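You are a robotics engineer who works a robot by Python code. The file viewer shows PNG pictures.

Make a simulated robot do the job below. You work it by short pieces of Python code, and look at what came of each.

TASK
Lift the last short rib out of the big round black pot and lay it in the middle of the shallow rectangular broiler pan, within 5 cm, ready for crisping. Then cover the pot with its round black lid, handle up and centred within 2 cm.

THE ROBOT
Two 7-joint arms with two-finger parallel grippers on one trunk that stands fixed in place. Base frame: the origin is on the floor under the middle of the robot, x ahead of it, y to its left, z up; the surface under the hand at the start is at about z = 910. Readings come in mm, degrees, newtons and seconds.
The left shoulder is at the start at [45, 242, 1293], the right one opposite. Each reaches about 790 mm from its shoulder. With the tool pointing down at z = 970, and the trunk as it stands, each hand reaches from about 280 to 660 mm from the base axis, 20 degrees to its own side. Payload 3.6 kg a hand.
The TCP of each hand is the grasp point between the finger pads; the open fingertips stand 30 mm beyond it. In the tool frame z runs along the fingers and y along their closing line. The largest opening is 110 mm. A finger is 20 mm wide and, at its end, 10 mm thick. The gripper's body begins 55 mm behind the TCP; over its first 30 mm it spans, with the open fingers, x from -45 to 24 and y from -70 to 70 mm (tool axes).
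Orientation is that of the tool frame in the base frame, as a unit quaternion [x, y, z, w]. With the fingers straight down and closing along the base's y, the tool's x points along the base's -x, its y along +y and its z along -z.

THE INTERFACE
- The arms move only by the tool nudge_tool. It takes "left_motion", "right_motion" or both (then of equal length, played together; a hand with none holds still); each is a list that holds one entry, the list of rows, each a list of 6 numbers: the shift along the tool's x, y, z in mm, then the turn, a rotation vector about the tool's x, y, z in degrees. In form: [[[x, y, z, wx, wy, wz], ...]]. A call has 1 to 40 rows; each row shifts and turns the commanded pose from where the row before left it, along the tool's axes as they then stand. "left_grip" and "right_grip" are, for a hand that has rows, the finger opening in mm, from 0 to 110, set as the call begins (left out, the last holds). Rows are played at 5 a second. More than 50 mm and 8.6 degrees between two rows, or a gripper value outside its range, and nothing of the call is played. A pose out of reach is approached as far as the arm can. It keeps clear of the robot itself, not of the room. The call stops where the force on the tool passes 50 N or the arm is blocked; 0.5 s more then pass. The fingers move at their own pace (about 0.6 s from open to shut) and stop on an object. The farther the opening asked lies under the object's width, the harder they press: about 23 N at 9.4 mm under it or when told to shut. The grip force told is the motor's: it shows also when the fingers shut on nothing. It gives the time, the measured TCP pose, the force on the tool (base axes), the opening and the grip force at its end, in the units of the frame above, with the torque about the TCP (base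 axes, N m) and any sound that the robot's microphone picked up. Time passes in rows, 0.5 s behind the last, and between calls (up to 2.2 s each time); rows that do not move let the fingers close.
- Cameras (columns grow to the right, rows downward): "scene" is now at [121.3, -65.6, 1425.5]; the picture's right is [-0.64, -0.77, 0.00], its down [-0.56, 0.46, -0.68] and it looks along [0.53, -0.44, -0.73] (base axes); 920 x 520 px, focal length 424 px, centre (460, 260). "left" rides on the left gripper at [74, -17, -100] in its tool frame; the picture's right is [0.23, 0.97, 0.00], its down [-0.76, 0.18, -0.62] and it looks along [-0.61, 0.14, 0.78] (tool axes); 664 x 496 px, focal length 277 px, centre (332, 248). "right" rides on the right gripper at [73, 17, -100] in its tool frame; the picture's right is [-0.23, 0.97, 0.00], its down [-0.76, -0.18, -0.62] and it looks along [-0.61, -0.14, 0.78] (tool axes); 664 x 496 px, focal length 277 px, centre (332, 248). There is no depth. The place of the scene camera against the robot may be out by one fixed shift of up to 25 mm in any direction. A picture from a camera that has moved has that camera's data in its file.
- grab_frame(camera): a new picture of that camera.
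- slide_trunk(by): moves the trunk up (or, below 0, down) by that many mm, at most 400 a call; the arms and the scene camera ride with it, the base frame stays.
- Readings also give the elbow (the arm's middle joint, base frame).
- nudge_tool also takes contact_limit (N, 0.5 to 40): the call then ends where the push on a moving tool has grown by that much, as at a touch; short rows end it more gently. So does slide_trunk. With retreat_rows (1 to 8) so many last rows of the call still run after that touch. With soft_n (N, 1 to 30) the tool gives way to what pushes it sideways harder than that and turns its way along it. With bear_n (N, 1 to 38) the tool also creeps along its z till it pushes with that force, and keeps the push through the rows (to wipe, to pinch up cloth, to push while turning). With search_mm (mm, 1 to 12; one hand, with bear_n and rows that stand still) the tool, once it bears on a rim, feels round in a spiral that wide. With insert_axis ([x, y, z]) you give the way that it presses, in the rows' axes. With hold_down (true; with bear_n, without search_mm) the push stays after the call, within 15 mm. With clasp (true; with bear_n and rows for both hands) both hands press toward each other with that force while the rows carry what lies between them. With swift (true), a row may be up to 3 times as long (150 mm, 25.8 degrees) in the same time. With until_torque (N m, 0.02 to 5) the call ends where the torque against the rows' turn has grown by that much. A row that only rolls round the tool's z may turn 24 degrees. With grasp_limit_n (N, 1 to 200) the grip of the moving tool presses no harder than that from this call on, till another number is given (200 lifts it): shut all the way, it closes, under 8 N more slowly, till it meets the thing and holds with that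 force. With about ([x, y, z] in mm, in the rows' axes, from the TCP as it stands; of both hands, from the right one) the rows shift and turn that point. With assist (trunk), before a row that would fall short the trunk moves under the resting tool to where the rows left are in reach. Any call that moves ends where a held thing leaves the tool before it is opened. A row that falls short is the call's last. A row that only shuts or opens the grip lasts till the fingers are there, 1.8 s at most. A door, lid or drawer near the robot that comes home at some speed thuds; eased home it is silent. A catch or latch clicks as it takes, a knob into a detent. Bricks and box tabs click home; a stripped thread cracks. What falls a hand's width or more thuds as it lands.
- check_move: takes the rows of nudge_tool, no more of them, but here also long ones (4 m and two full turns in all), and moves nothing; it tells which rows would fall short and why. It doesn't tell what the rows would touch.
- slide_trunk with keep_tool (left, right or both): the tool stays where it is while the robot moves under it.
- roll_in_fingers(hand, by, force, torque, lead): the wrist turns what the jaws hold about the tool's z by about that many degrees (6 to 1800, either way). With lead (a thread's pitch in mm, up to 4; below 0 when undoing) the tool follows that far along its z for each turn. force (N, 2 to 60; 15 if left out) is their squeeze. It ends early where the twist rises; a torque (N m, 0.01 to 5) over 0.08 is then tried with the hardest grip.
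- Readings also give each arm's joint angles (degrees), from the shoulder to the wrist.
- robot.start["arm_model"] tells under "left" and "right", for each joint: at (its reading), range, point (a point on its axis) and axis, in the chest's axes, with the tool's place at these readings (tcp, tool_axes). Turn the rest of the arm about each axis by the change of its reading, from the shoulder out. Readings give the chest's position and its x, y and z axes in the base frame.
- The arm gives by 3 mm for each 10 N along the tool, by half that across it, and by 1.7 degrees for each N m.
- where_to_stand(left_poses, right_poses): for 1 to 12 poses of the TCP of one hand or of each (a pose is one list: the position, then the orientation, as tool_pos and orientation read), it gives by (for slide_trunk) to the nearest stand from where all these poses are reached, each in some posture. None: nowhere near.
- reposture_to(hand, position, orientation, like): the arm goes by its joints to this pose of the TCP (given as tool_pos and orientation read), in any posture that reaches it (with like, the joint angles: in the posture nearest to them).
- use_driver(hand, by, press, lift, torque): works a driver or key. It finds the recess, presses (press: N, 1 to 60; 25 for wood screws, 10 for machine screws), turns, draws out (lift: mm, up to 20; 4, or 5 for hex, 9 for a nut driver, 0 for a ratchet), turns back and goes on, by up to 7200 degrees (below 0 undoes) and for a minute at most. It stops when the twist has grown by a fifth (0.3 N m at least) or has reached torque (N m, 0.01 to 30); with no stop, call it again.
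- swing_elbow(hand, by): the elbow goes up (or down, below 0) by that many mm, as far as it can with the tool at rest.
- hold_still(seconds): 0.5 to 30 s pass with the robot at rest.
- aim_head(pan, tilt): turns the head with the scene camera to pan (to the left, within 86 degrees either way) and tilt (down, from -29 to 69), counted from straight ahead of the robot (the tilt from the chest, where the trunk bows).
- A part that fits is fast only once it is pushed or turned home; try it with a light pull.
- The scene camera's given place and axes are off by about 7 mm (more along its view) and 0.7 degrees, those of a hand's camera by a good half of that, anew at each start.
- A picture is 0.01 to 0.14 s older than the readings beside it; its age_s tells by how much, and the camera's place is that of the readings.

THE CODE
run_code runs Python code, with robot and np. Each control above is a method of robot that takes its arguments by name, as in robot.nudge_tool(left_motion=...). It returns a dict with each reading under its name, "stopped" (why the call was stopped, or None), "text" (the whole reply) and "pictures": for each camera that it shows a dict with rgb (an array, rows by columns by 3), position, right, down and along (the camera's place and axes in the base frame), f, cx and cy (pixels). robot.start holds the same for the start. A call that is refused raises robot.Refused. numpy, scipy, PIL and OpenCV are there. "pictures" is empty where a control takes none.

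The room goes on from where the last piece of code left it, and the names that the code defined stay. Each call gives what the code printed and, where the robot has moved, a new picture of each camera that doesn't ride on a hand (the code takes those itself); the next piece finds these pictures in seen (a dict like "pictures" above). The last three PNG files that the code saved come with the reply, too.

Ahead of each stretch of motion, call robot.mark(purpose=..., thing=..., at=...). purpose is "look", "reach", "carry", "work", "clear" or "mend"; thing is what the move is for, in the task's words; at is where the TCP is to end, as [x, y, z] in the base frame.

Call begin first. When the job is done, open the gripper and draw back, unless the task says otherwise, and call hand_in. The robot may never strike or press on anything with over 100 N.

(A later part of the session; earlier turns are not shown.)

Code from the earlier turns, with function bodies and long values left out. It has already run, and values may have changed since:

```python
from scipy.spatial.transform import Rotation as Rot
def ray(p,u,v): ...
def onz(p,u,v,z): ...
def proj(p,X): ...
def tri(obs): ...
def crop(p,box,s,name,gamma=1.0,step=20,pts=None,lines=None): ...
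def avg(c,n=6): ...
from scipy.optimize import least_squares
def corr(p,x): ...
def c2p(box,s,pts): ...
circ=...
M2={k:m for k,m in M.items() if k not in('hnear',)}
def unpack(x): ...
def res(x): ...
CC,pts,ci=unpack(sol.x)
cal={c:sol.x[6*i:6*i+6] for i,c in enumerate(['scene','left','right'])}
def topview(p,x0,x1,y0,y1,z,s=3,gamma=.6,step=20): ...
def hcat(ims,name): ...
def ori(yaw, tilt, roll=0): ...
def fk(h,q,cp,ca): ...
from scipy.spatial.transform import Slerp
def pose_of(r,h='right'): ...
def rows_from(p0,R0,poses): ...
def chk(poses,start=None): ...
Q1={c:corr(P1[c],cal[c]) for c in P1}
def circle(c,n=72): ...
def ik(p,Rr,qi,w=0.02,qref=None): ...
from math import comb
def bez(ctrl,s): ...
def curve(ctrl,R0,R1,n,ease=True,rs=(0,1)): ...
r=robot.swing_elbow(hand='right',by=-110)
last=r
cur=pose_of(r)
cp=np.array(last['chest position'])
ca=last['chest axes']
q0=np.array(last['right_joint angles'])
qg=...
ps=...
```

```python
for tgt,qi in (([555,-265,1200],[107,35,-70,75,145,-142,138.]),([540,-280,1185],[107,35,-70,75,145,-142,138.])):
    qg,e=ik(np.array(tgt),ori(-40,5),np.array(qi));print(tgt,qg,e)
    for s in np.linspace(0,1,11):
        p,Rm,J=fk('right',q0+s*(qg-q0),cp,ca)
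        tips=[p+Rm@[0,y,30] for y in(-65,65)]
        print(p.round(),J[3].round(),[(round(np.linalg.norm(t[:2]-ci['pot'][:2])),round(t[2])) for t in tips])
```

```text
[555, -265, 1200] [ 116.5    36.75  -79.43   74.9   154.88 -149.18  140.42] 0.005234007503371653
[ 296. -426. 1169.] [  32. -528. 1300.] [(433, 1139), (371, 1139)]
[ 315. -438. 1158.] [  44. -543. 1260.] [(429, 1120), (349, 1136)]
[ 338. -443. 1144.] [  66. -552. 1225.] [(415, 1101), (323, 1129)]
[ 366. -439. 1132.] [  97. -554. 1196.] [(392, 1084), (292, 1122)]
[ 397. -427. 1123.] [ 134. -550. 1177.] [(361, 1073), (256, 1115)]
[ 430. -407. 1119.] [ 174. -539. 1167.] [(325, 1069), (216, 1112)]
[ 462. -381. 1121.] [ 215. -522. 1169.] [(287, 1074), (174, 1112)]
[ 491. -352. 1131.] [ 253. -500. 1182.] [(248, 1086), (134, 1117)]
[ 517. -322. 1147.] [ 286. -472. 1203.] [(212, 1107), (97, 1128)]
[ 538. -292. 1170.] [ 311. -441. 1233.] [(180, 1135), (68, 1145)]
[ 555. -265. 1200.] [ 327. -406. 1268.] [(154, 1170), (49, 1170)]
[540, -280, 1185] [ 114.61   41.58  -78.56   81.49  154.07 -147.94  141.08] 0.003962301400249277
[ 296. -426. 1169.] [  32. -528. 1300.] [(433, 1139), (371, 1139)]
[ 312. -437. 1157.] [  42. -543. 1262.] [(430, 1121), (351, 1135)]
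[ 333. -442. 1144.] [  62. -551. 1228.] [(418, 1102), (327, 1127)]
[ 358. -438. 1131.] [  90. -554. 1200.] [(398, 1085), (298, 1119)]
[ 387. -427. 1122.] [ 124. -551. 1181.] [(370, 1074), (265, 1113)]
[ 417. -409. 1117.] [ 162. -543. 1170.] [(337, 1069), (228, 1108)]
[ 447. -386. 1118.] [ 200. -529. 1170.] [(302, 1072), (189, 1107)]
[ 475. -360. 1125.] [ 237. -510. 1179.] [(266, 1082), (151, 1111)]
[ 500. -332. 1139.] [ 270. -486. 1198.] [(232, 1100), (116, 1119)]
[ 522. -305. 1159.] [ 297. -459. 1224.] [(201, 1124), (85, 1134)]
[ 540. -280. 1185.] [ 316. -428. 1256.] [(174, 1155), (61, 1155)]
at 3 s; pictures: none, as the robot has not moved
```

```python
robot.mark(purpose='reach',thing='short rib',at=[597,-230,988])
r=robot.reposture_to(hand='right',position=[545,-275,1185],orientation=[float(v) for v in ori(-40,5).as_quat()],like=[114.6,41,-78.5,80,153,-147,141]);print(r['text']);last=r;cur=pose_of(r)
R2=corr(avg('right'),cal['right'])
crop(R2,(0,0,664,360),2,'a.png',.6,pts=proj(R2,circle(ci['pot'])))
ps=curve([cur[0],[590,-228,1170],[592,-225,1095]],cur[1],ori(-45,5),7)
for t in (5,10,15):
    print(t,chk(ps+[([597,-230,988],ori(-45,5)),([597,-230,1130],ori(-45,5)),([530,-500,1130],ori(-45,t)),([539,-643,960],ori(-40,t))])['text'])
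```

```text
time_s: 6.3
left_tool_pos: [405.3, -79.1, 1314.1]
left_orientation: [-0.001, 1.0, 0.0, 0.0]
left_ft_force: [0.0, -0.7, -0.8]
left_ft_torque: [0.05, -0.01, -0.02]
left_opening: 110.2
left_grip_force: 0.1
left_joint angles: [148.1, -9.4, -99.8, 53.6, -88.5, 132.6, -163.1]
left_elbow: [271.9, 166.1, 1409.2]
right_tool_pos: [545.1, -274.9, 1183.8]
right_orientation: [0.341, 0.939, -0.013, 0.041]
right_ft_force: [0.2, -0.3, -1.3]
right_ft_torque: [-0.01, 0.0, -0.02]
right_opening: 109.7
right_grip_force: 0.0
right_joint angles: [116.9, 40.6, -82.7, 80.0, 151.9, -142.8, 136.5]
right_elbow: [316.5, -425.3, 1265.6]
trunk travel left (down, up): [-298.0, 465.0]
chest position: [54.6, -0.6, 1184.8]
chest axes: [[0.9887, 0.0001, -0.1501], [0.0, 1.0, 0.0002], [0.1501, -0.0002, 0.9887]]
head pan, tilt: [-39.5, 46.8]
5 every row is in reach
10 every row is in reach
15 every row is in reach
at 6 s; pictures: scene, a.png
```

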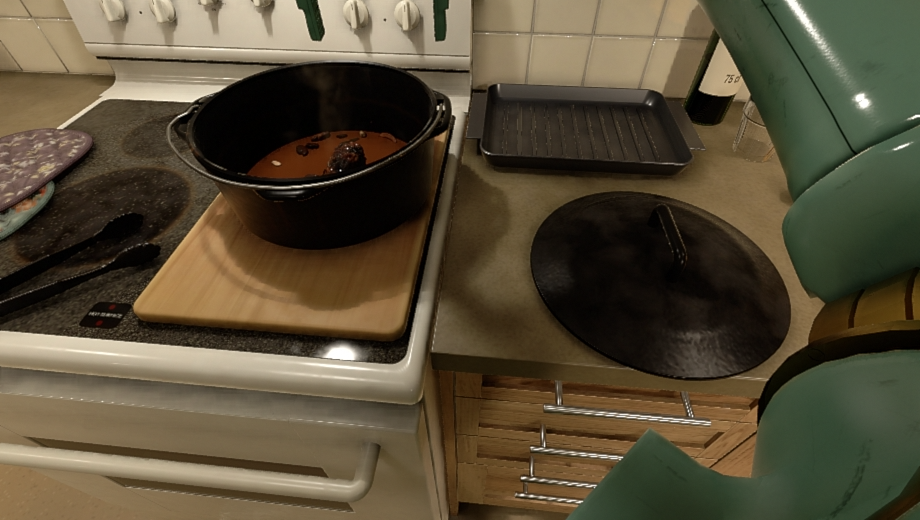

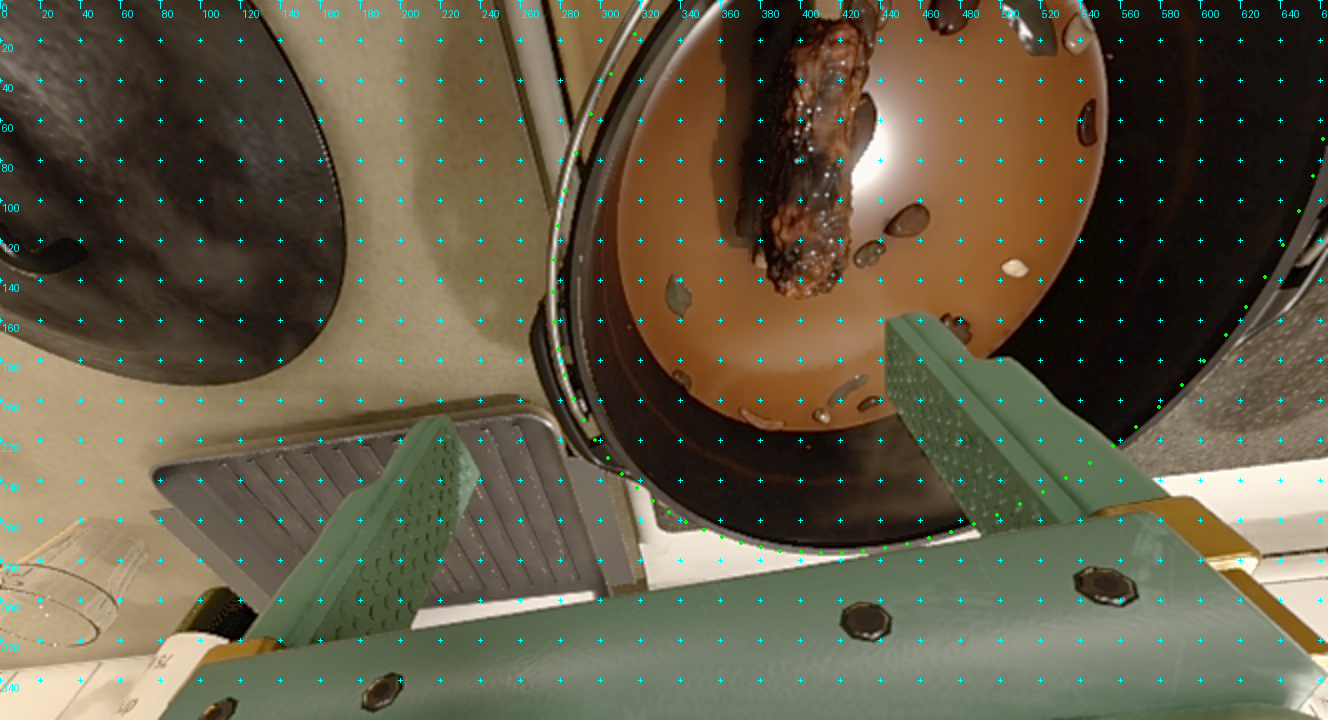

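```python
print(R2['position'])
hcat([topview(p,520,680,-300,-150,z,3) for p,z in ((R2,951),(R2,1000),(CC['L'],1000))],'a.png')
crop(R2,(340,0,480,170),7,'b.png',.5,10)
crop(CC['L'],(205,130,285,205),12,'c.png',.5,10)
print(tri([(R2,507,134),(CC['L'],257.6,221.8),(CC['S'],288,207.7)]))
```

```text
[ 493.39 -208.48 1277.2 ]
(array([ 734.2, -184.2,  954.2]), [3.4, 1.3, 2.4])
at 6 s; pictures: a.png, b.png, c.png
```

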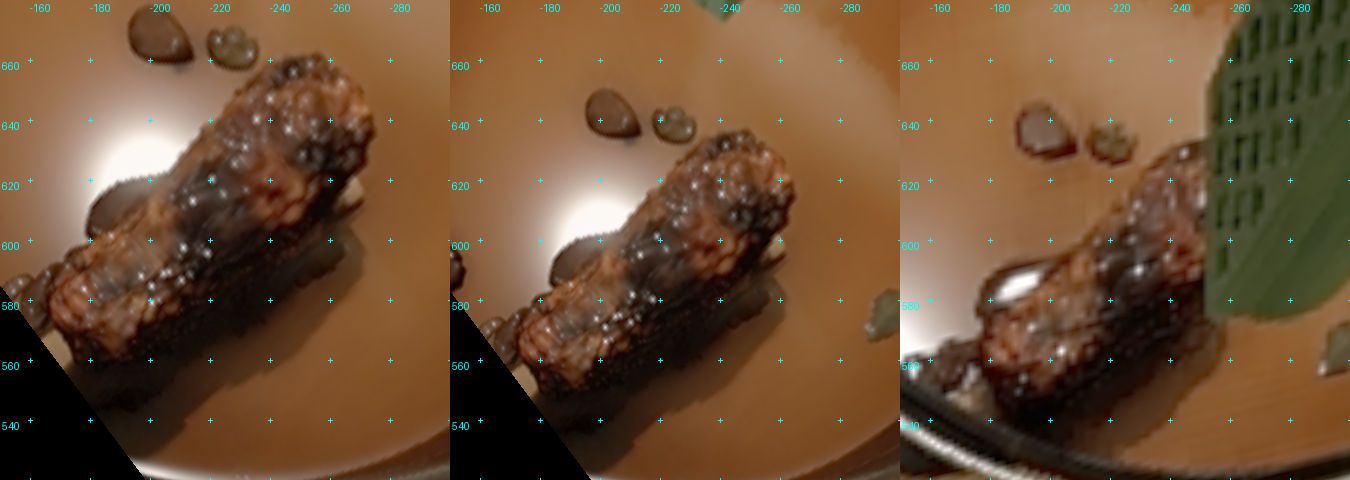

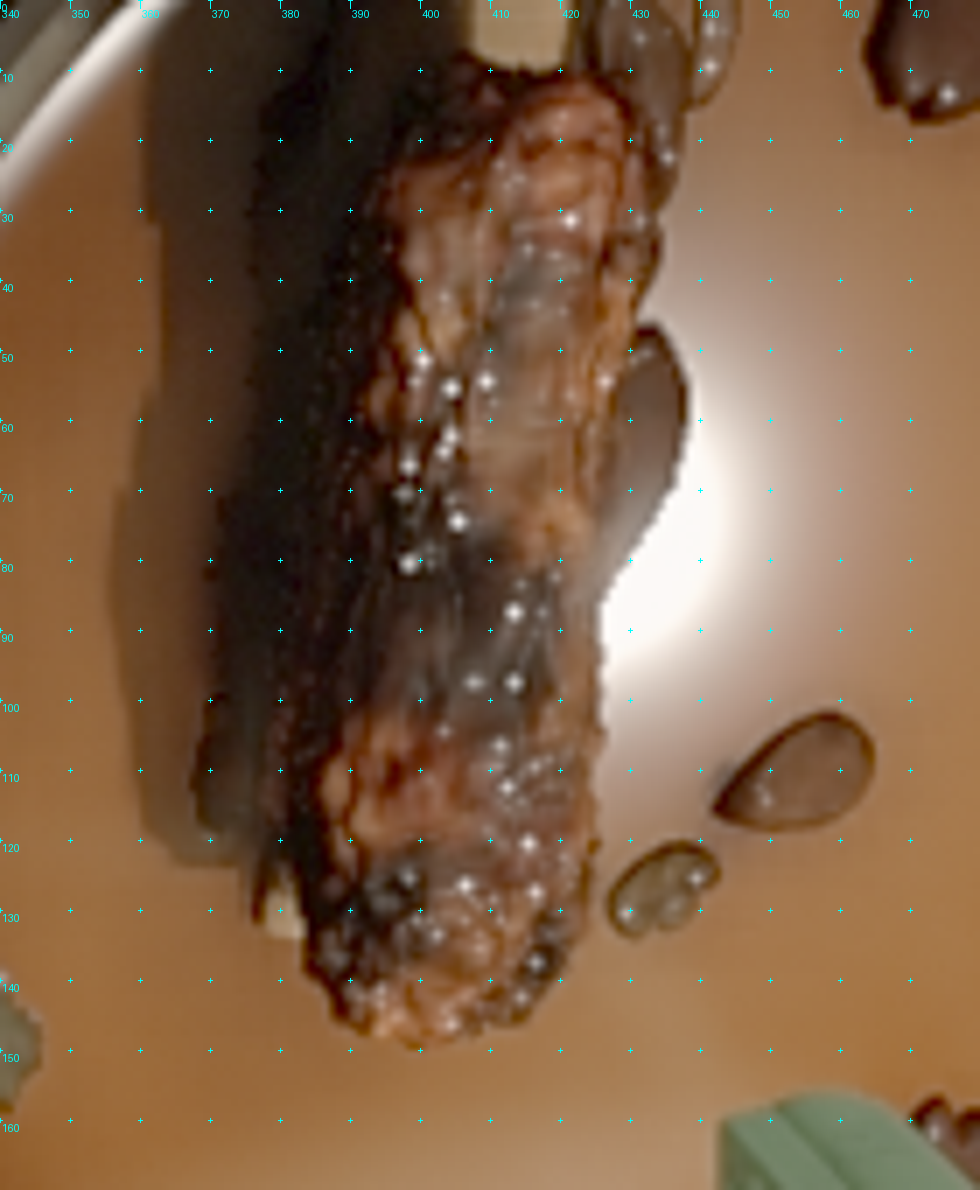

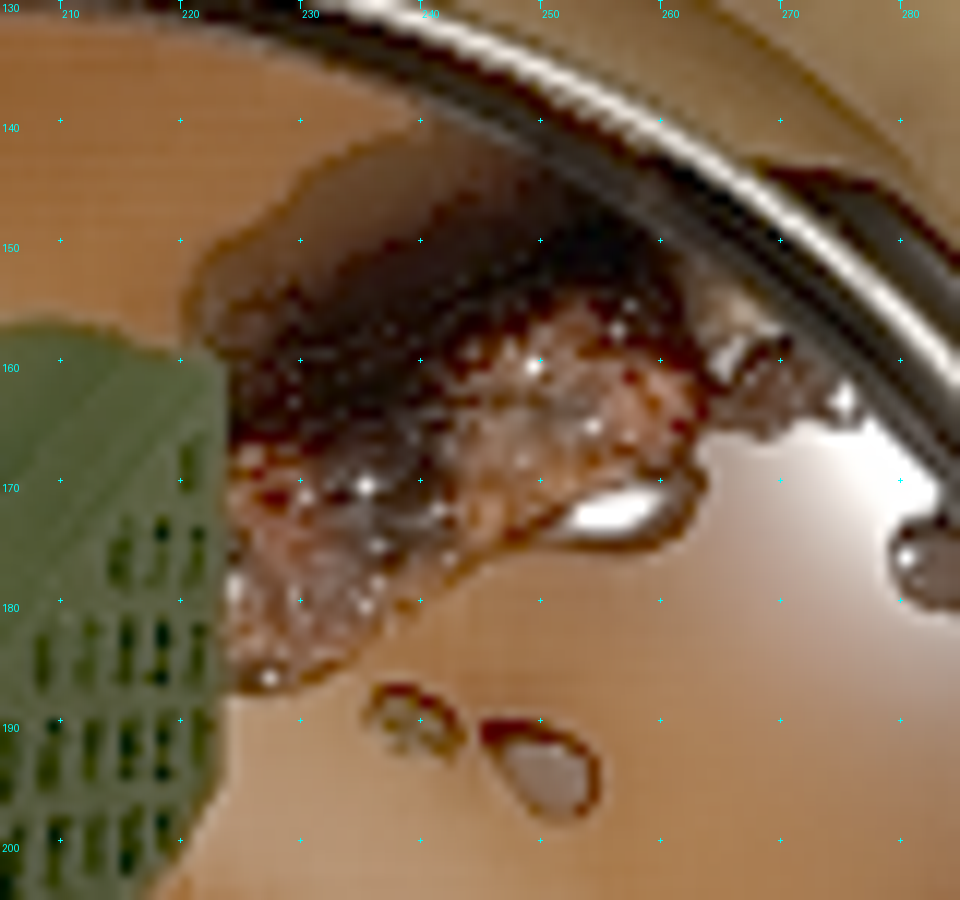

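```python
cmd=(np.array([545,-275,1185.]),ori(-40,5))
def show(r):
    print('stopped',r['stopped'])
    for l in r['text'].split('\n'):
        if not l.startswith(('left_','chest axes','head','trunk')): print(l)
def go(poses,**kw):
    global cmd,last,cur
    r=robot.nudge_tool(right_motion=[rows_from(*cmd,poses)],**kw);last=r;cur=pose_of(r)
    cmd=(np.array(poses[-1][0],float),poses[-1][1]) if not r['stopped'] else cur
    show(r);return r
robot.mark(purpose='reach',thing='short rib',at=[592,-222,987])
r=go(curve([cmd[0],[585,-222,1170],[589,-218,1085]],cmd[1],ori(-49,3),7),right_grip=80)
R3=corr(avg('right'),cal['right']);L3=corr(avg('left'),cal['left']);S3=corr(avg('scene'),cal['scene'])
crop(R3,(0,0,664,360),2,'a.png',.6,pts=proj(R3,circle(ci['pot'])))
crop(L3,(60,60,360,330),4,'b.png',.6)
crop(S3,(150,0,470,260),4,'c.png',.6)
```

```text
stopped None
time_s: 8.1
right_tool_pos: [588.1, -218.6, 1084.4]
right_orientation: [0.413, 0.91, -0.009, 0.025]
right_ft_force: [-0.3, -0.4, -0.5]
right_ft_torque: [0.03, 0.0, 0.03]
right_opening: 80.0
right_grip_force: 0.1
right_joint angles: [106.1, 31.4, -85.1, 73.1, 134.3, -124.7, 134.4]
right_elbow: [349.7, -379.4, 1221.4]
right joints allow a turn about the tool's z of: [70.0, -330.0]
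chest position: [54.4, -0.7, 1185.3]
at 8 s; pictures: scene, a.png, b.png, c.png
```

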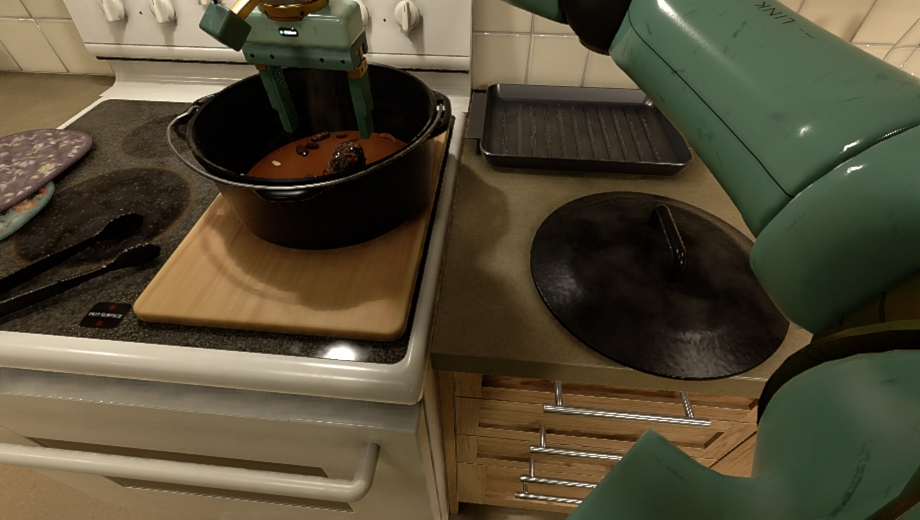

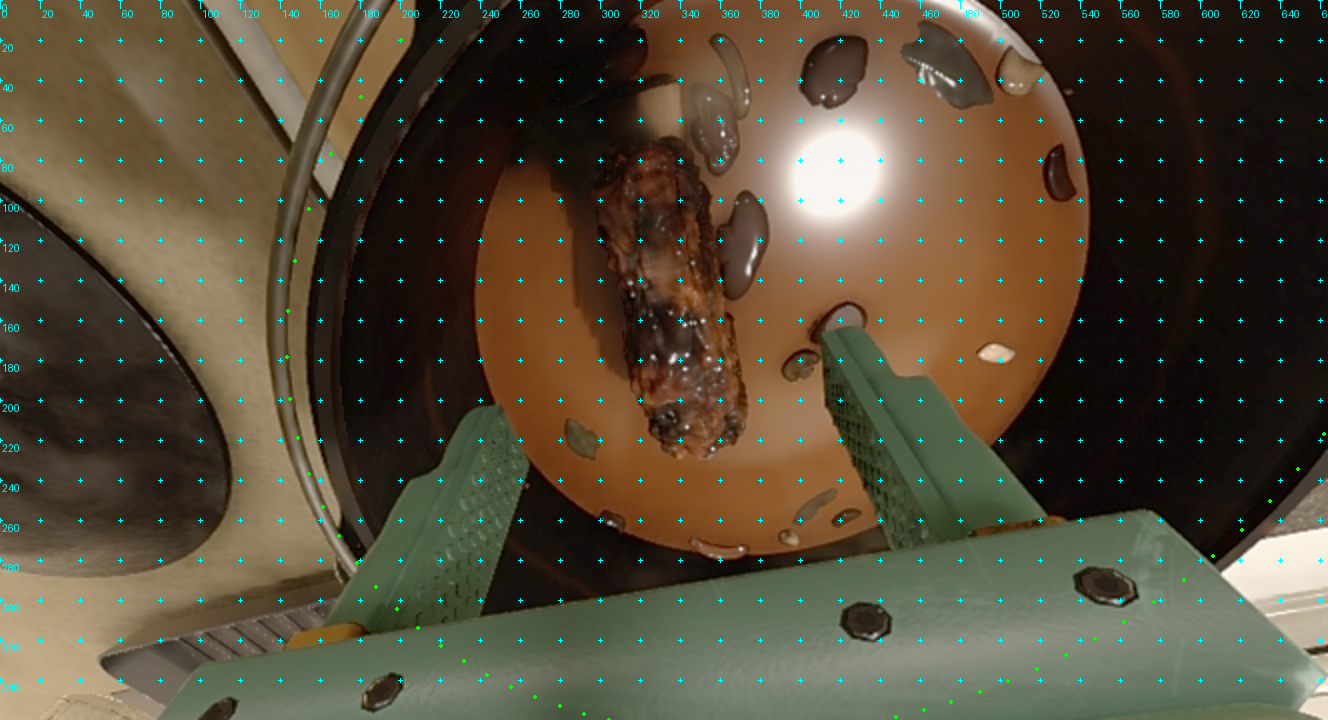

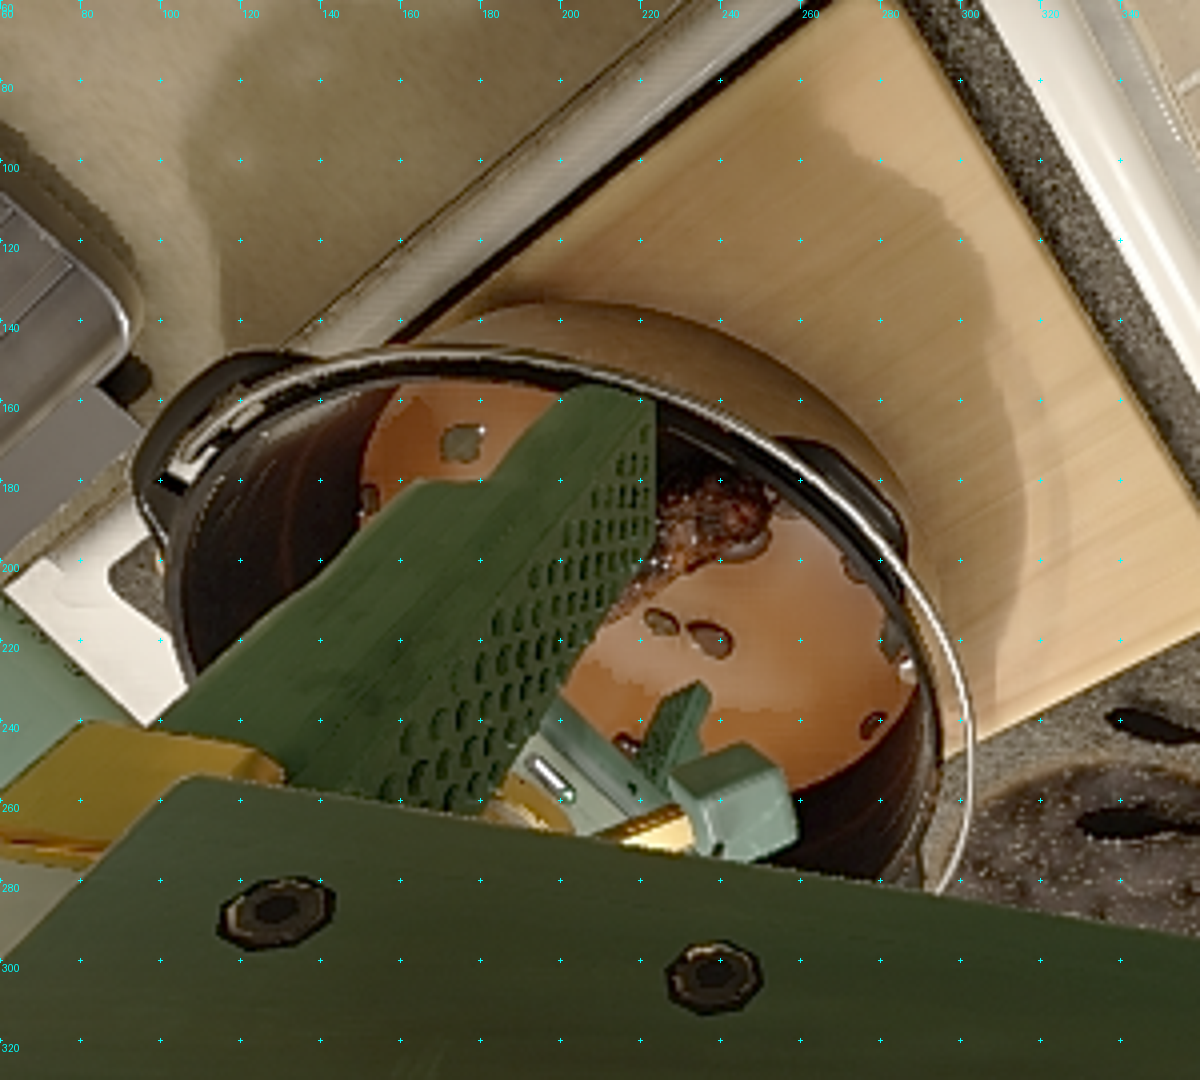

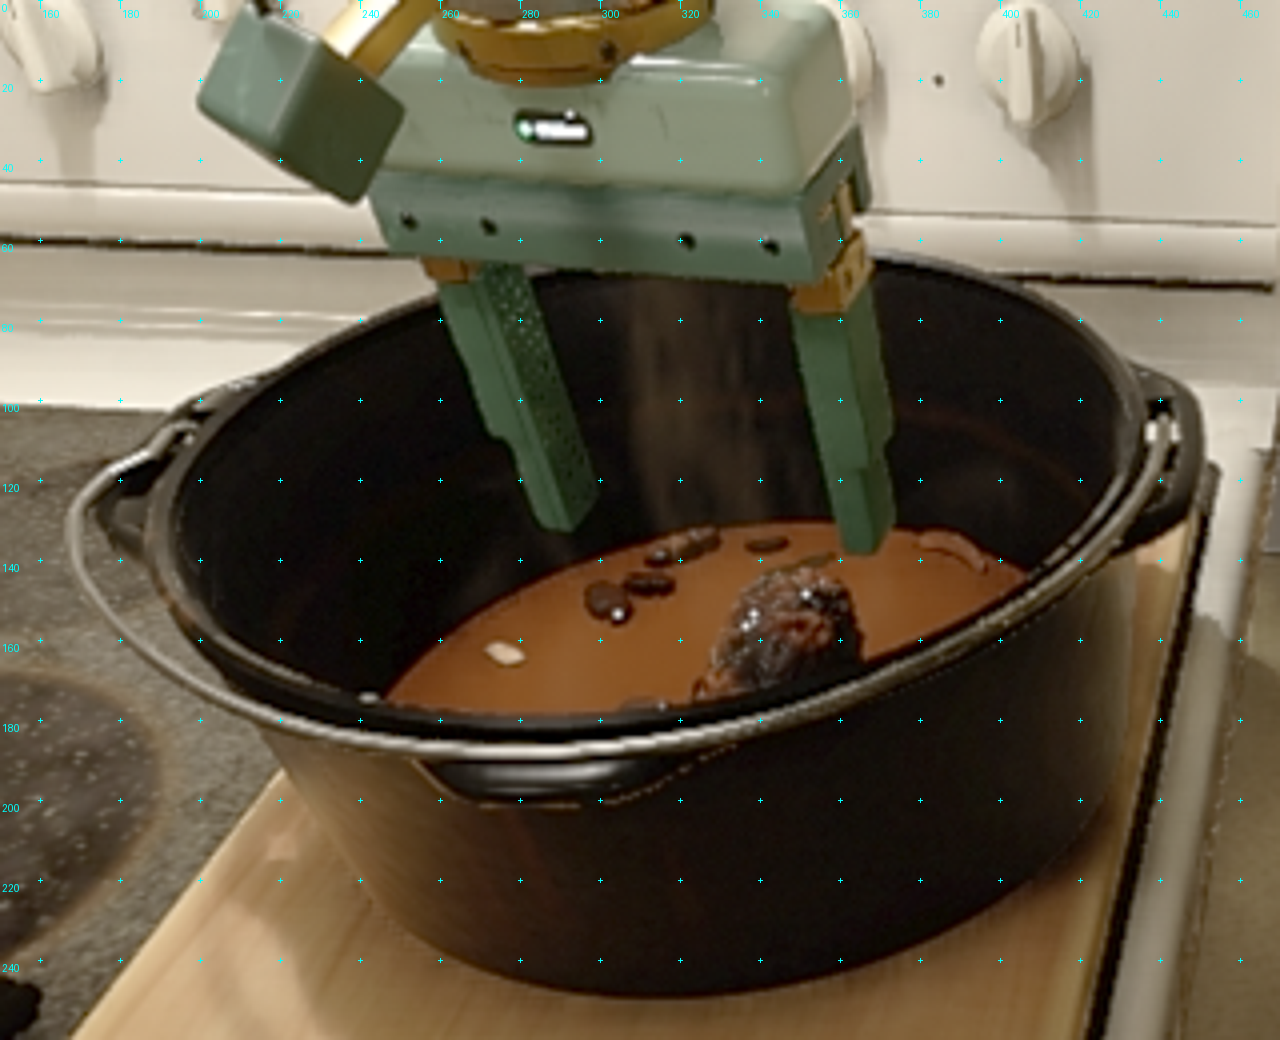

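```python
V={'S':CC['S'],'L':CC['L'],'R':CC['R'],'S1':Q1['scene'],'L1':Q1['left'],'R1':Q1['right'],'R2':R2,'R3':R3,'S3':S3,'L3':L3}
cal0={k:v.copy() for k,v in cal.items()}
T3=cur
F={k:dict(m) for k,m in M2.items()}
F['white'].update(R2=(507.3,134),R3=(498,176.5),S3=(276.2,163.3),L1=(247.3,248.7))
F['bean'].update(R2=(454.5,110),L1=(237.7,219),L3=(237.5,219.7))
F['leaf']=dict(L=(198.3,149.5),R2=(339.3,148),R3=(290.5,219),L3=(175.5,170.7),L1=(175.7,170.3))
F['herb']=dict(L=(239,189.7),R2=(434.7,126.7),R3=(400,182.5),L3=(225.3,215.5))
F['tabRnear'].update(R1=(131,212),R2=(74.5,255.5))
F['counter'].update(R1=(543.5,107),L1=(269.5,27.7))
F['hfar'].update(R1=(269.5,143.5))
circ['pot']['R3']=c2p((0,0),2,[(500,0),(430,65),(365,155),(322,260),(306,360),(320,470),(355,545),(1230,565),(1280,512),(1326,452)])
circ['pot']['R2']=c2p((0,0),2,[(690,0),(635,75),(592,175),(572,280),(585,390),(660,502),(740,541),(840,555),(960,537),(1140,432),(1220,350),(1290,245)])
circ['pot']['S3']=c2p((150,0),4,[(145,530),(165,480),(290,362),(380,312),(920,258),(1020,288),(1100,345),(170,612),(230,672),(340,718),(480,735),(620,731),(800,690)])
circ['sauce']['R3']=c2p((0,0),2,[(490,195),(474,300),(490,390),(560,490),(660,543),(760,556),(870,535),(1000,440),(1065,320),(1090,200),(1072,100),(1025,20)])
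circ['sauce']['R2']=c2p((0,0),2,[(670,65),(630,160),(617,250),(640,340),(700,405),(800,432),(880,422),(1010,340),(1075,240),(1108,120),(1097,30)])
circ['lid']['R1']=c2p((0,0),2,[(293,30),(305,150),(360,275),(470,382),(605,421),(730,385),(820,285),(863,120),(848,10)])
circ['lid']['R2']=c2p((0,0),2,[(243,0),(310,100),(346,235),(315,335),(210,385),(100,365),(0,318)])
screws={'S3':[(252.2,55.5),(272.2,56.7),(322,60.3),(342.7,61.5)],'R3':[(553,292),(433,310.5),(191,346),(107.5,358)]}
tipsobs=[('R3',(10,40,30),(411,166)),('R3',(-10,40,30),(413,203)),('R3',(10,-40,30),(250,202)),('R3',(-10,-40,30),(265,232)),('S3',(10,40,30),(293.7,133)),('S3',(-10,40,30),(299.7,123.5)),('S3',(10,-40,30),(361,138.3)),('S3',(10,-50,30),(369.5,138.7))]
CN={'S':'scene','L':'left','R':'right'}
def ba():
    ks=list(F);vs=list(V)
    x0=np.r_[np.zeros(18),np.concatenate([tri([(V[c],*uv) for c,uv in F[k].items()])[0] for k in ks]),np.concatenate([ci[k] for k in circ]),[20,45,25,-63],np.zeros(6*len(vs))]
    def un(x):
        n=18+3*len(ks);m=n+4*len(circ)+4
        W={v:corr(V[v],x[6*'SLR'.index(v[0]):][:6]+x[m+6*i:m+6*i+6]) for i,v in enumerate(vs)}
        return W,{k:x[18+3*i:21+3*i] for i,k in enumerate(ks)},{k:x[n+4*i:n+4*i+4] for i,k in enumerate(circ)},x[m-4:m],x[m:]
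    def rs(x,d=False):
        W,pt,c,sc,pv=un(x);tot=x[:18]+np.r_[cal0['scene'],cal0['left'],cal0['right']]
        r={'prior':tot/np.repeat([14,.45,2.5,.25,2.5,.25],3),'pv':pv/np.tile([.6]*3+[.08]*3,len(vs))}
        for k in ks: r[k]=np.concatenate([(proj(W[v],pt[k])[0]-uv)/(1.5 if k in('hfar','glasscorner') else .6) for v,uv in F[k].items()])
        r['z']=[(pt['counter'][2]-910)/3]
        tz=np.array([pt[k][2] for k in ks if k.startswith('tab')]); r['tz']=tz-tz.mean()
        for k in circ:
            for v,uvs in circ[k].items():
                r[k+v]=np.array([(np.linalg.norm(onz(W[v],a,b,c[k][2])[:2]-c[k][:2])-c[k][3])/(1 if v[0]=='R' else 2) for a,b in uvs])
        r['cc']=c['pot'][:2]-c['sauce'][:2]
        X=T3[0]+T3[1].apply([[sc[0],y,sc[3]] for y in (sc[1],sc[2],-sc[2],-sc[1])])
        r['scS']=(proj(W['S3'],X)-screws['S3']).ravel()/.6;r['scR']=(proj(W['R3'],X)-screws['R3']).ravel()/1.5
        r['tips']=np.concatenate([(proj(W[v],T3[0]+T3[1].apply(t))[0]-uv)/2 for v,t,uv in tipsobs])
        return r if d else np.concatenate(list(r.values()))
    s=least_squares(rs,x0,loss='soft_l1',max_nfev=30)
    return s,un(s.x),rs(s.x,True)
s,(W,pt,c2,sc,pv),rr=ba()
cal={CN[c]:cal0[CN[c]]+s.x[6*i:6*i+6] for i,c in enumerate('SLR')}
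print(cal,pt,c2,sc,s.cost,sep='\n')
for k,v in rr.items():print(k,np.array(v).round(1))
hcat([topview(W[p],520,680,-300,-150,z,3) for p,z in (('R3',960),('R3',990),('R2',990))],'a.png')
crop(R3,(270,20,420,240),5,'b.png',.45,10)
```

```text
{'scene': array([-5.02, 11.17, -4.23, -0.19, -0.09,  0.17]), 'left': array([-0.68,  5.68,  3.78,  0.05,  0.22, -0.19]), 'right': array([-0.34,  1.18,  6.76,  0.26,  0.04,  0.16])}
{'tabLnear': array([ 622.53, -454.42,  939.54]), 'tabLfar': array([ 735.45, -565.46,  939.94]), 'tabRnear': array([ 355.98, -720.14,  939.99]), 'tabRfar': array([ 467.12, -830.58,  939.95]), 'counter': array([ 356.93, -181.15,  906.98]), 'red1': array([634.43,  68.27, 918.26]), 'red2': array([618.72,  83.76, 918.11]), 'white': array([ 745.47, -184.68,  944.65]), 'bean': array([ 669.41, -205.98,  948.86]), 'glasscorner': array([ 363.66, -149.45,  920.37]), 'hfar': array([ 303.46, -492.82,  976.41]), 'leaf': array([ 595.34, -318.23,  941.45]), 'herb': array([ 667.97, -230.85,  946.01])}
{'lid': array([ 273.  , -464.03,  915.43,  151.31]), 'pot': array([ 656.45, -235.72, 1047.56,  150.03]), 'sauce': array([ 656.58, -235.55,  942.53,  134.22])}
[ 23.71  45.3   24.86 -63.23]
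109.04244450171244
prior [-0.4  0.8 -0.3 -0.4 -0.2  0.4 -0.3  2.3  1.5  0.2  0.9 -0.8 -0.1  0.5  2.7  1.   0.2  0.6]
pv [ 0.1 -0.  -0.4  0.1 -0.1  0.  -0.3 -0.4  0.1  1.3 -0.2  0.2  0.4  0.1 -0.  -0.4  0.1  1.4 -0.   0.   0.   0.   0.   0.  -0.2  0.2 -0.1 -0.2 -0.2
 -0.2  0.1 -0.   0.2 -0.  -0.   0.4 -0.8  0.2 -1.5  0.1 -0.1 -1.8  0.2 -0.2  1.7  0.6  0.1 -0.1 -0.2  0.   0.4 -0.2  0.1  0.1  0.4  0.5  0.2 -0.7
  0.7 -0.2]
tabLnear [ 0.3 -0.  -0.1 -0.3  0.7  0.7]
tabLfar [0.3 0.2 0.1 0.3]
tabRnear [-0.3 -0.2 -0.4 -0.2  0.   0.1  0.1 -0.4]
tabRfar [-1.  -0.2 -0.5 -0.5]
counter [ 0.5  1.4  0.6 -0.1 -0.9  0.6  0.2  0.8 -0.2 -0.3]
red1 [-0.5 -0.2 -0.4 -0.5 -0.2 -0.2]
red2 [-0.2  0.3 -0.7 -0.6  0.1  0.6]
white [-0.5  0.5  0.3 -0.7 -0.6  0.6 -0.2 -0.3 -1.  -0.6 -0.2  0.3]
bean [-0.9 -0.2  0.2 -1.  -0.5  0.3 -0.   0.3  0.5 -0. ]
glasscorner [-0.4 -0.4  0.7 -0.7 -0.4  0. ]
hfar [-0.3 -0.2 -0.  -0.2 -0.1 -0. ]
leaf [ 0.7 -0.4 -0.4  0.3  0.   0.2  0.2  0.3  0.1  0. ]
herb [ 1.1  0.4 -0.   0.5 -0.6 -0.3  0.   0.6]
z [-1.]
tz [-0.3  0.1  0.1  0.1]
lidS [-0.1 -0.2 -0.7 -0.4  0.4  1.   1.  -0.3 -0.7 -0.9 -0.4  0.   0.6  0.4  0.3 -0.2 -0.5 -0.3 -0.5 -0.7 -0.1]
lidR [ 0.2 -0.8  0.8  1.1  0.4 -0.5  0.2  0.1 -0.4 -1.3  0.3  1.   0.5]
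lidL [0.4 1.  0.6 0.1 0.  0.4 0.1]
lidR1 [ 0.5  0.1 -0.3 -0.1  0.7  1.1 -0.3  0.4 -0.2]
lidR2 [-3.4  0.6 -0.  -2.1  0.5 -2.7 -7.4]
potS [ 0.6  1.5  0.9 -0.4 -0.9 -1.8 -2.3 -1.8 -1.2 -0.5 -0.2 -0.1 -0.1 -0.7  0.2  1.   0.3  0.3 -1.2 -2.5]
potL [ 0.7 -0.  -1.  -0.3  1.7 -0.1 -0.2 -0.6 -0.9  0.2  0.5  1.   1.2  2.   2.1  0.6]
potR3 [-3.3 -1.8 -0.4  0.9  2.4  4.1  4.6  3.3 -0.3 -2.7]
potR2 [-1.1 -0.5 -1.1 -1.1 -0.4  1.7  0.4  1.   3.8 -1.2 -2.7 -2.4]
potS3 [ 0.7  0.2  0.1  1.9  0.  -0.  -1.2  0.3  1.2  1.9  1.5  1.3 -0.7]
sauceS [-0.4  0.4  0.3  0.5  0.1 -0.4 -0.2 -0.5 -0.5]
sauceL [ 0.1  0.6 -0.6 -1.4  0.2  0.4 -0.3 -0.2 -0.4  0.1]
sauceR3 [ 0.7 -0.  -0.  -1.  -1.8  0.5  4.4  0.2 -4.3 -1.3  0.7  2.5]
sauceR2 [-0.2 -1.4  0.3  1.5  1.2 -1.1  0.8  0.6 -2.4 -0.5  0.6]
cc [-0.1 -0.2]
scS [-0.2 -0.  -0.1  0.3 -0.2  0.2 -0.   0.6]
scR [ 0.   0.7  0.   0.  -0.1 -0.1  0.  -0.1]
tips [-0.8  0.2 -0.6 -0.   0.6 -0.4  0.4  0.2 -0.2 -0.1  0.3 -0.2 -0.3  0.3 -0.2  0.4]
at 8 s; pictures: a.png, b.png
```

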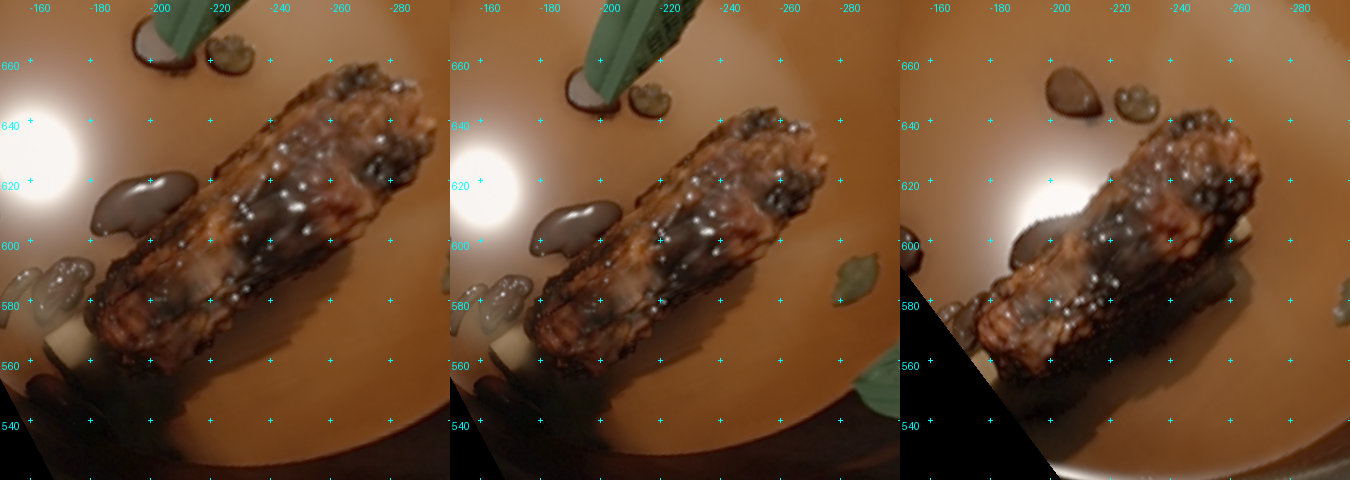

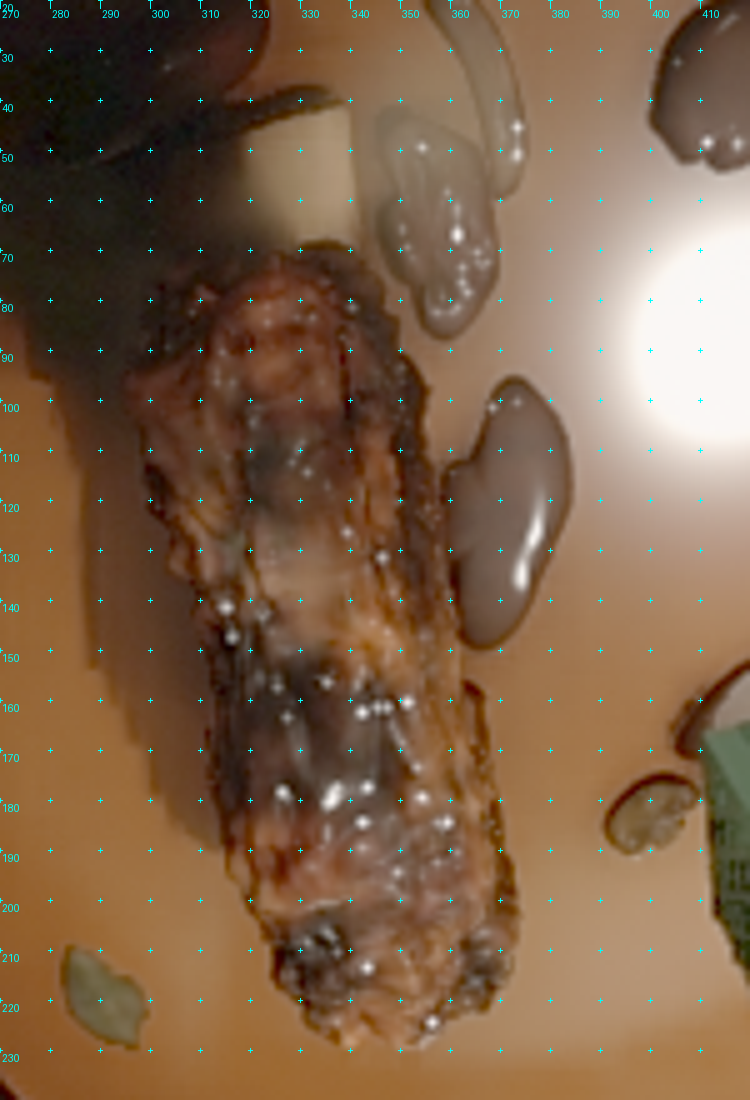

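```python
robot.mark(purpose='reach',thing='short rib',at=[596,-224,983])
r=go(curve([cmd[0],[595,-224,1040],[596.5,-224,983]],cmd[1],ori(-49,3),7))
R4=corr(avg('right'),cal['right'])
crop(R4,(0,0,664,360),2,'a.png',.6)
```

```text
stopped None
time_s: 9.9
right_tool_pos: [594.9, -224.6, 982.4]
right_orientation: [0.413, 0.91, -0.009, 0.025]
right_ft_force: [-0.7, 0.0, 0.7]
right_ft_torque: [-0.03, 0.03, -0.01]
right_opening: 80.0
right_grip_force: 0.0
right_joint angles: [92.7, 32.3, -81.8, 73.6, 118.4, -114.1, 127.2]
right_elbow: [352.0, -384.0, 1158.2]
right joints allow a turn about the tool's z of: [50.0, -320.0]
chest position: [54.1, -0.1, 1185.1]
at 10 s; pictures: scene, a.png
```

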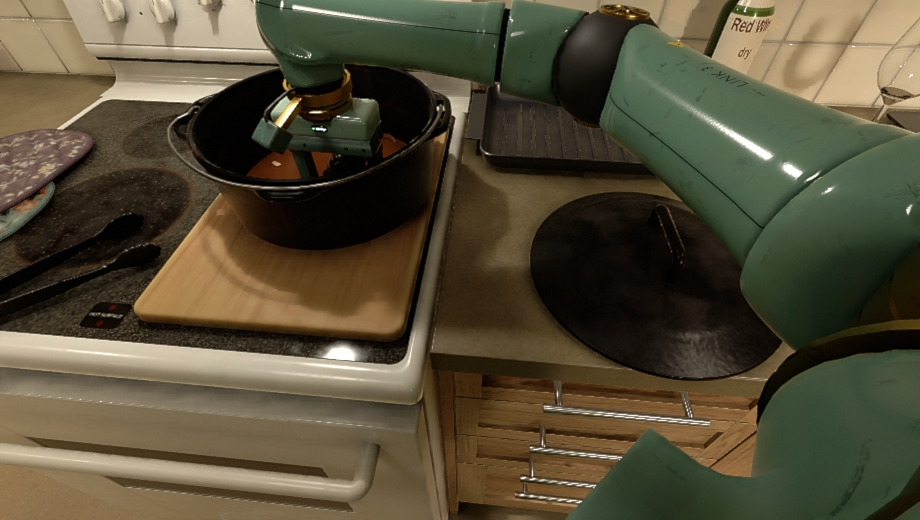

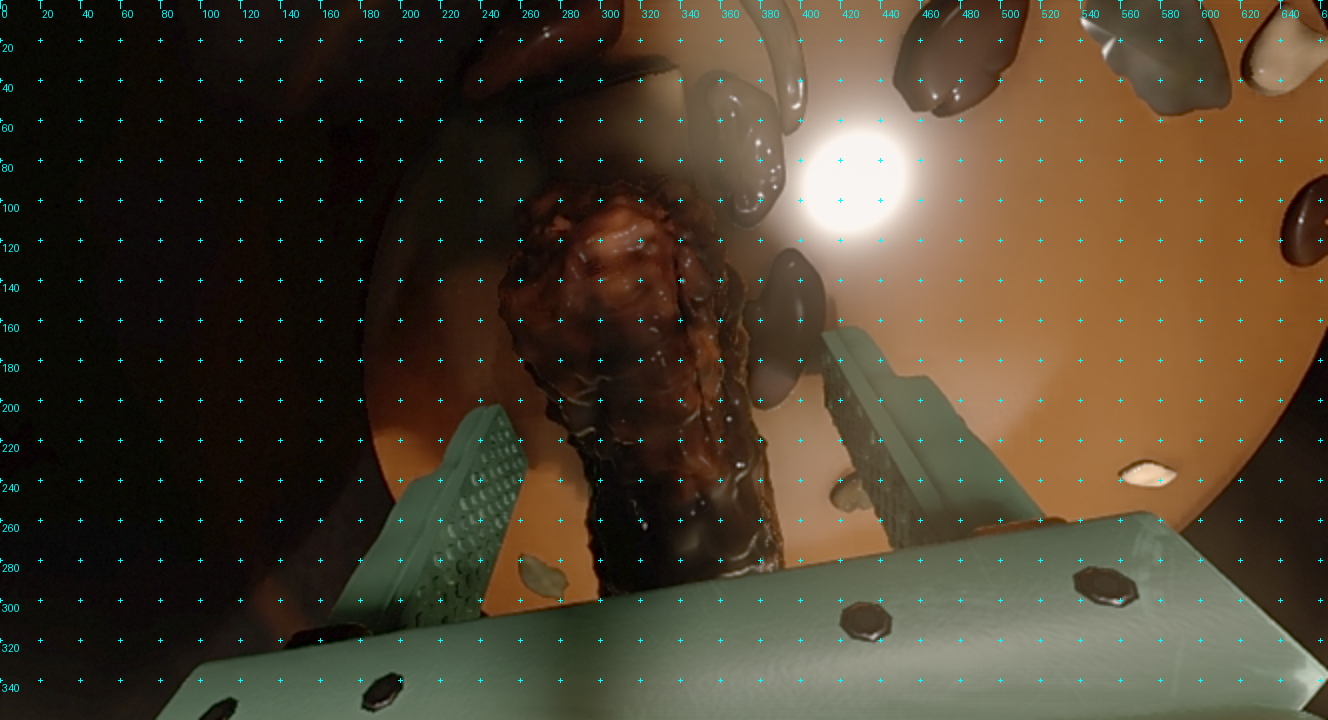

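```python
robot.mark(purpose='reach',thing='short rib',at=[596,-224,983])
r=go([cmd],right_grip=0,grasp_limit_n=12)
R5=corr(avg('right',2),cal['right'])
crop(R5,(0,0,664,360),2,'a.png',.6)
panc=np.mean([pt[k] for k in pt if k.startswith('tab')],0);print(panc)
up=curve([cmd[0],[598,-226,1060],[605,-235,1125]],cmd[1],ori(-49,3),8)
over=curve([up[-1][0],[590,-380,1160],[545,-640,1160],[541,-641,1000]],ori(-49,3),ori(-45,7),16)
print(chk(up+over+[([541,-641,950],ori(-45,7))],cmd)['text'])
```

```text
stopped None
time_s: 12.1
right_tool_pos: [595.1, -224.3, 982.8]
right_orientation: [0.414, 0.91, -0.01, 0.022]
right_ft_force: [0.1, -1.4, 1.5]
right_mean force: [0.07, 0.12, 0.07]
right_ft_torque: [-0.01, -0.07, 0.03]
right_opening: 39.8
right_grip_force: 9.9
right_joint angles: [92.7, 32.1, -81.8, 73.2, 118.7, -114.3, 127.1]
right_elbow: [353.0, -382.9, 1156.8]
right joints allow a turn about the tool's z of: [50.0, -320.0]
chest position: [53.9, -0.1, 1185.2]
[ 545.27 -642.65  939.85]
every row is in reach
at 12 s; pictures: scene, a.png
```

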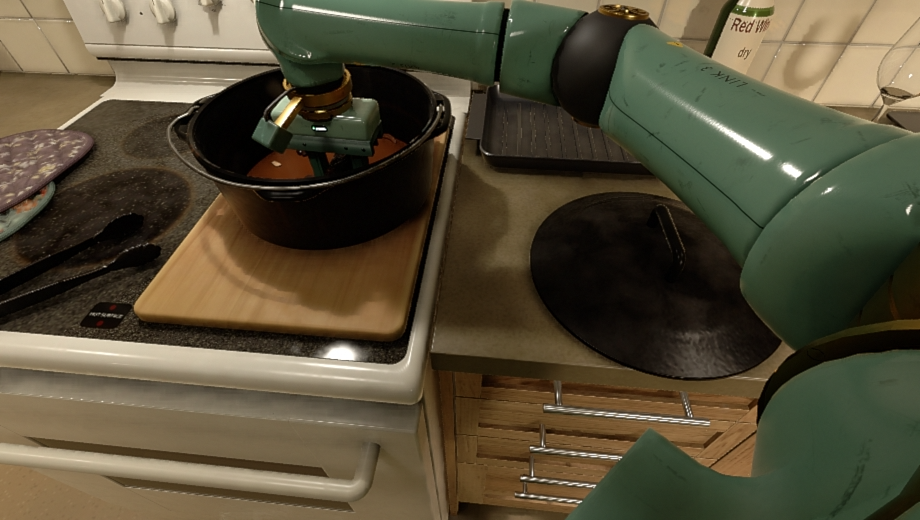

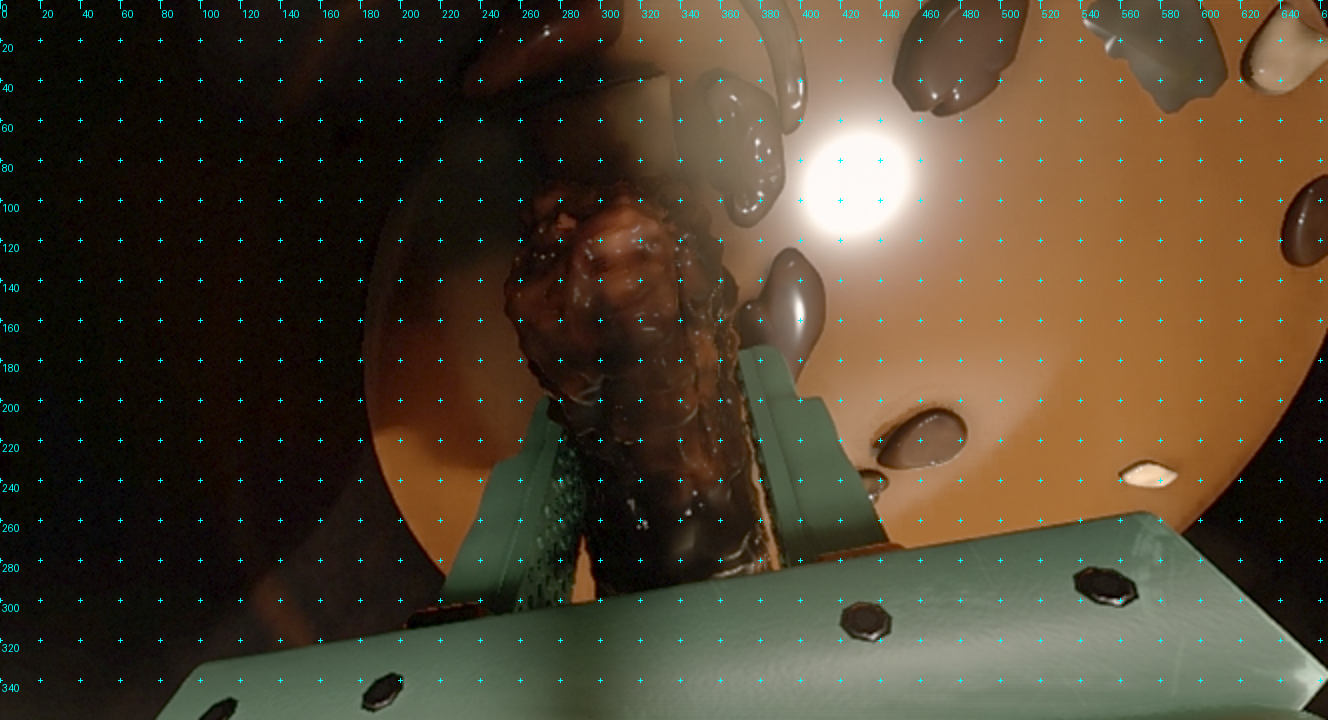

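```python
robot.mark(purpose='carry',thing='short rib',at=[543,-642,957])
up=curve([cmd[0],[598,-226,1060],[607,-240,1130]],cmd[1],ori(-49,3),9)
r=go(up+[up[-1]]*2)
R6=corr(avg('right',4),cal['right']);S6=corr(avg('scene',4),cal['scene'])
crop(R6,(0,0,664,360),2,'a.png',.6,pts=proj(R6,circle(c2['pot'])))
crop(S6,(150,0,470,260),4,'b.png',.6,pts=proj(S6,circle(c2['pot'])))
```

```text
stopped None
time_s: 14.7
right_tool_pos: [606.8, -240.2, 1129.3]
right_orientation: [0.414, 0.91, -0.01, 0.022]
right_ft_force: [-0.4, -0.3, -2.8]
right_mean force: [0.21, 0.18, -2.34]
right_ft_torque: [-0.02, 0.03, 0.01]
right_opening: 39.6
right_grip_force: 10.7
right_joint angles: [110.5, 28.6, -84.7, 62.0, 139.4, -131.4, 130.5]
right_elbow: [353.3, -365.8, 1243.7]
right joints allow a turn about the tool's z of: [70.0, -320.0]
chest position: [54.2, -0.1, 1185.1]
at 15 s; pictures: scene, a.png, b.png
```

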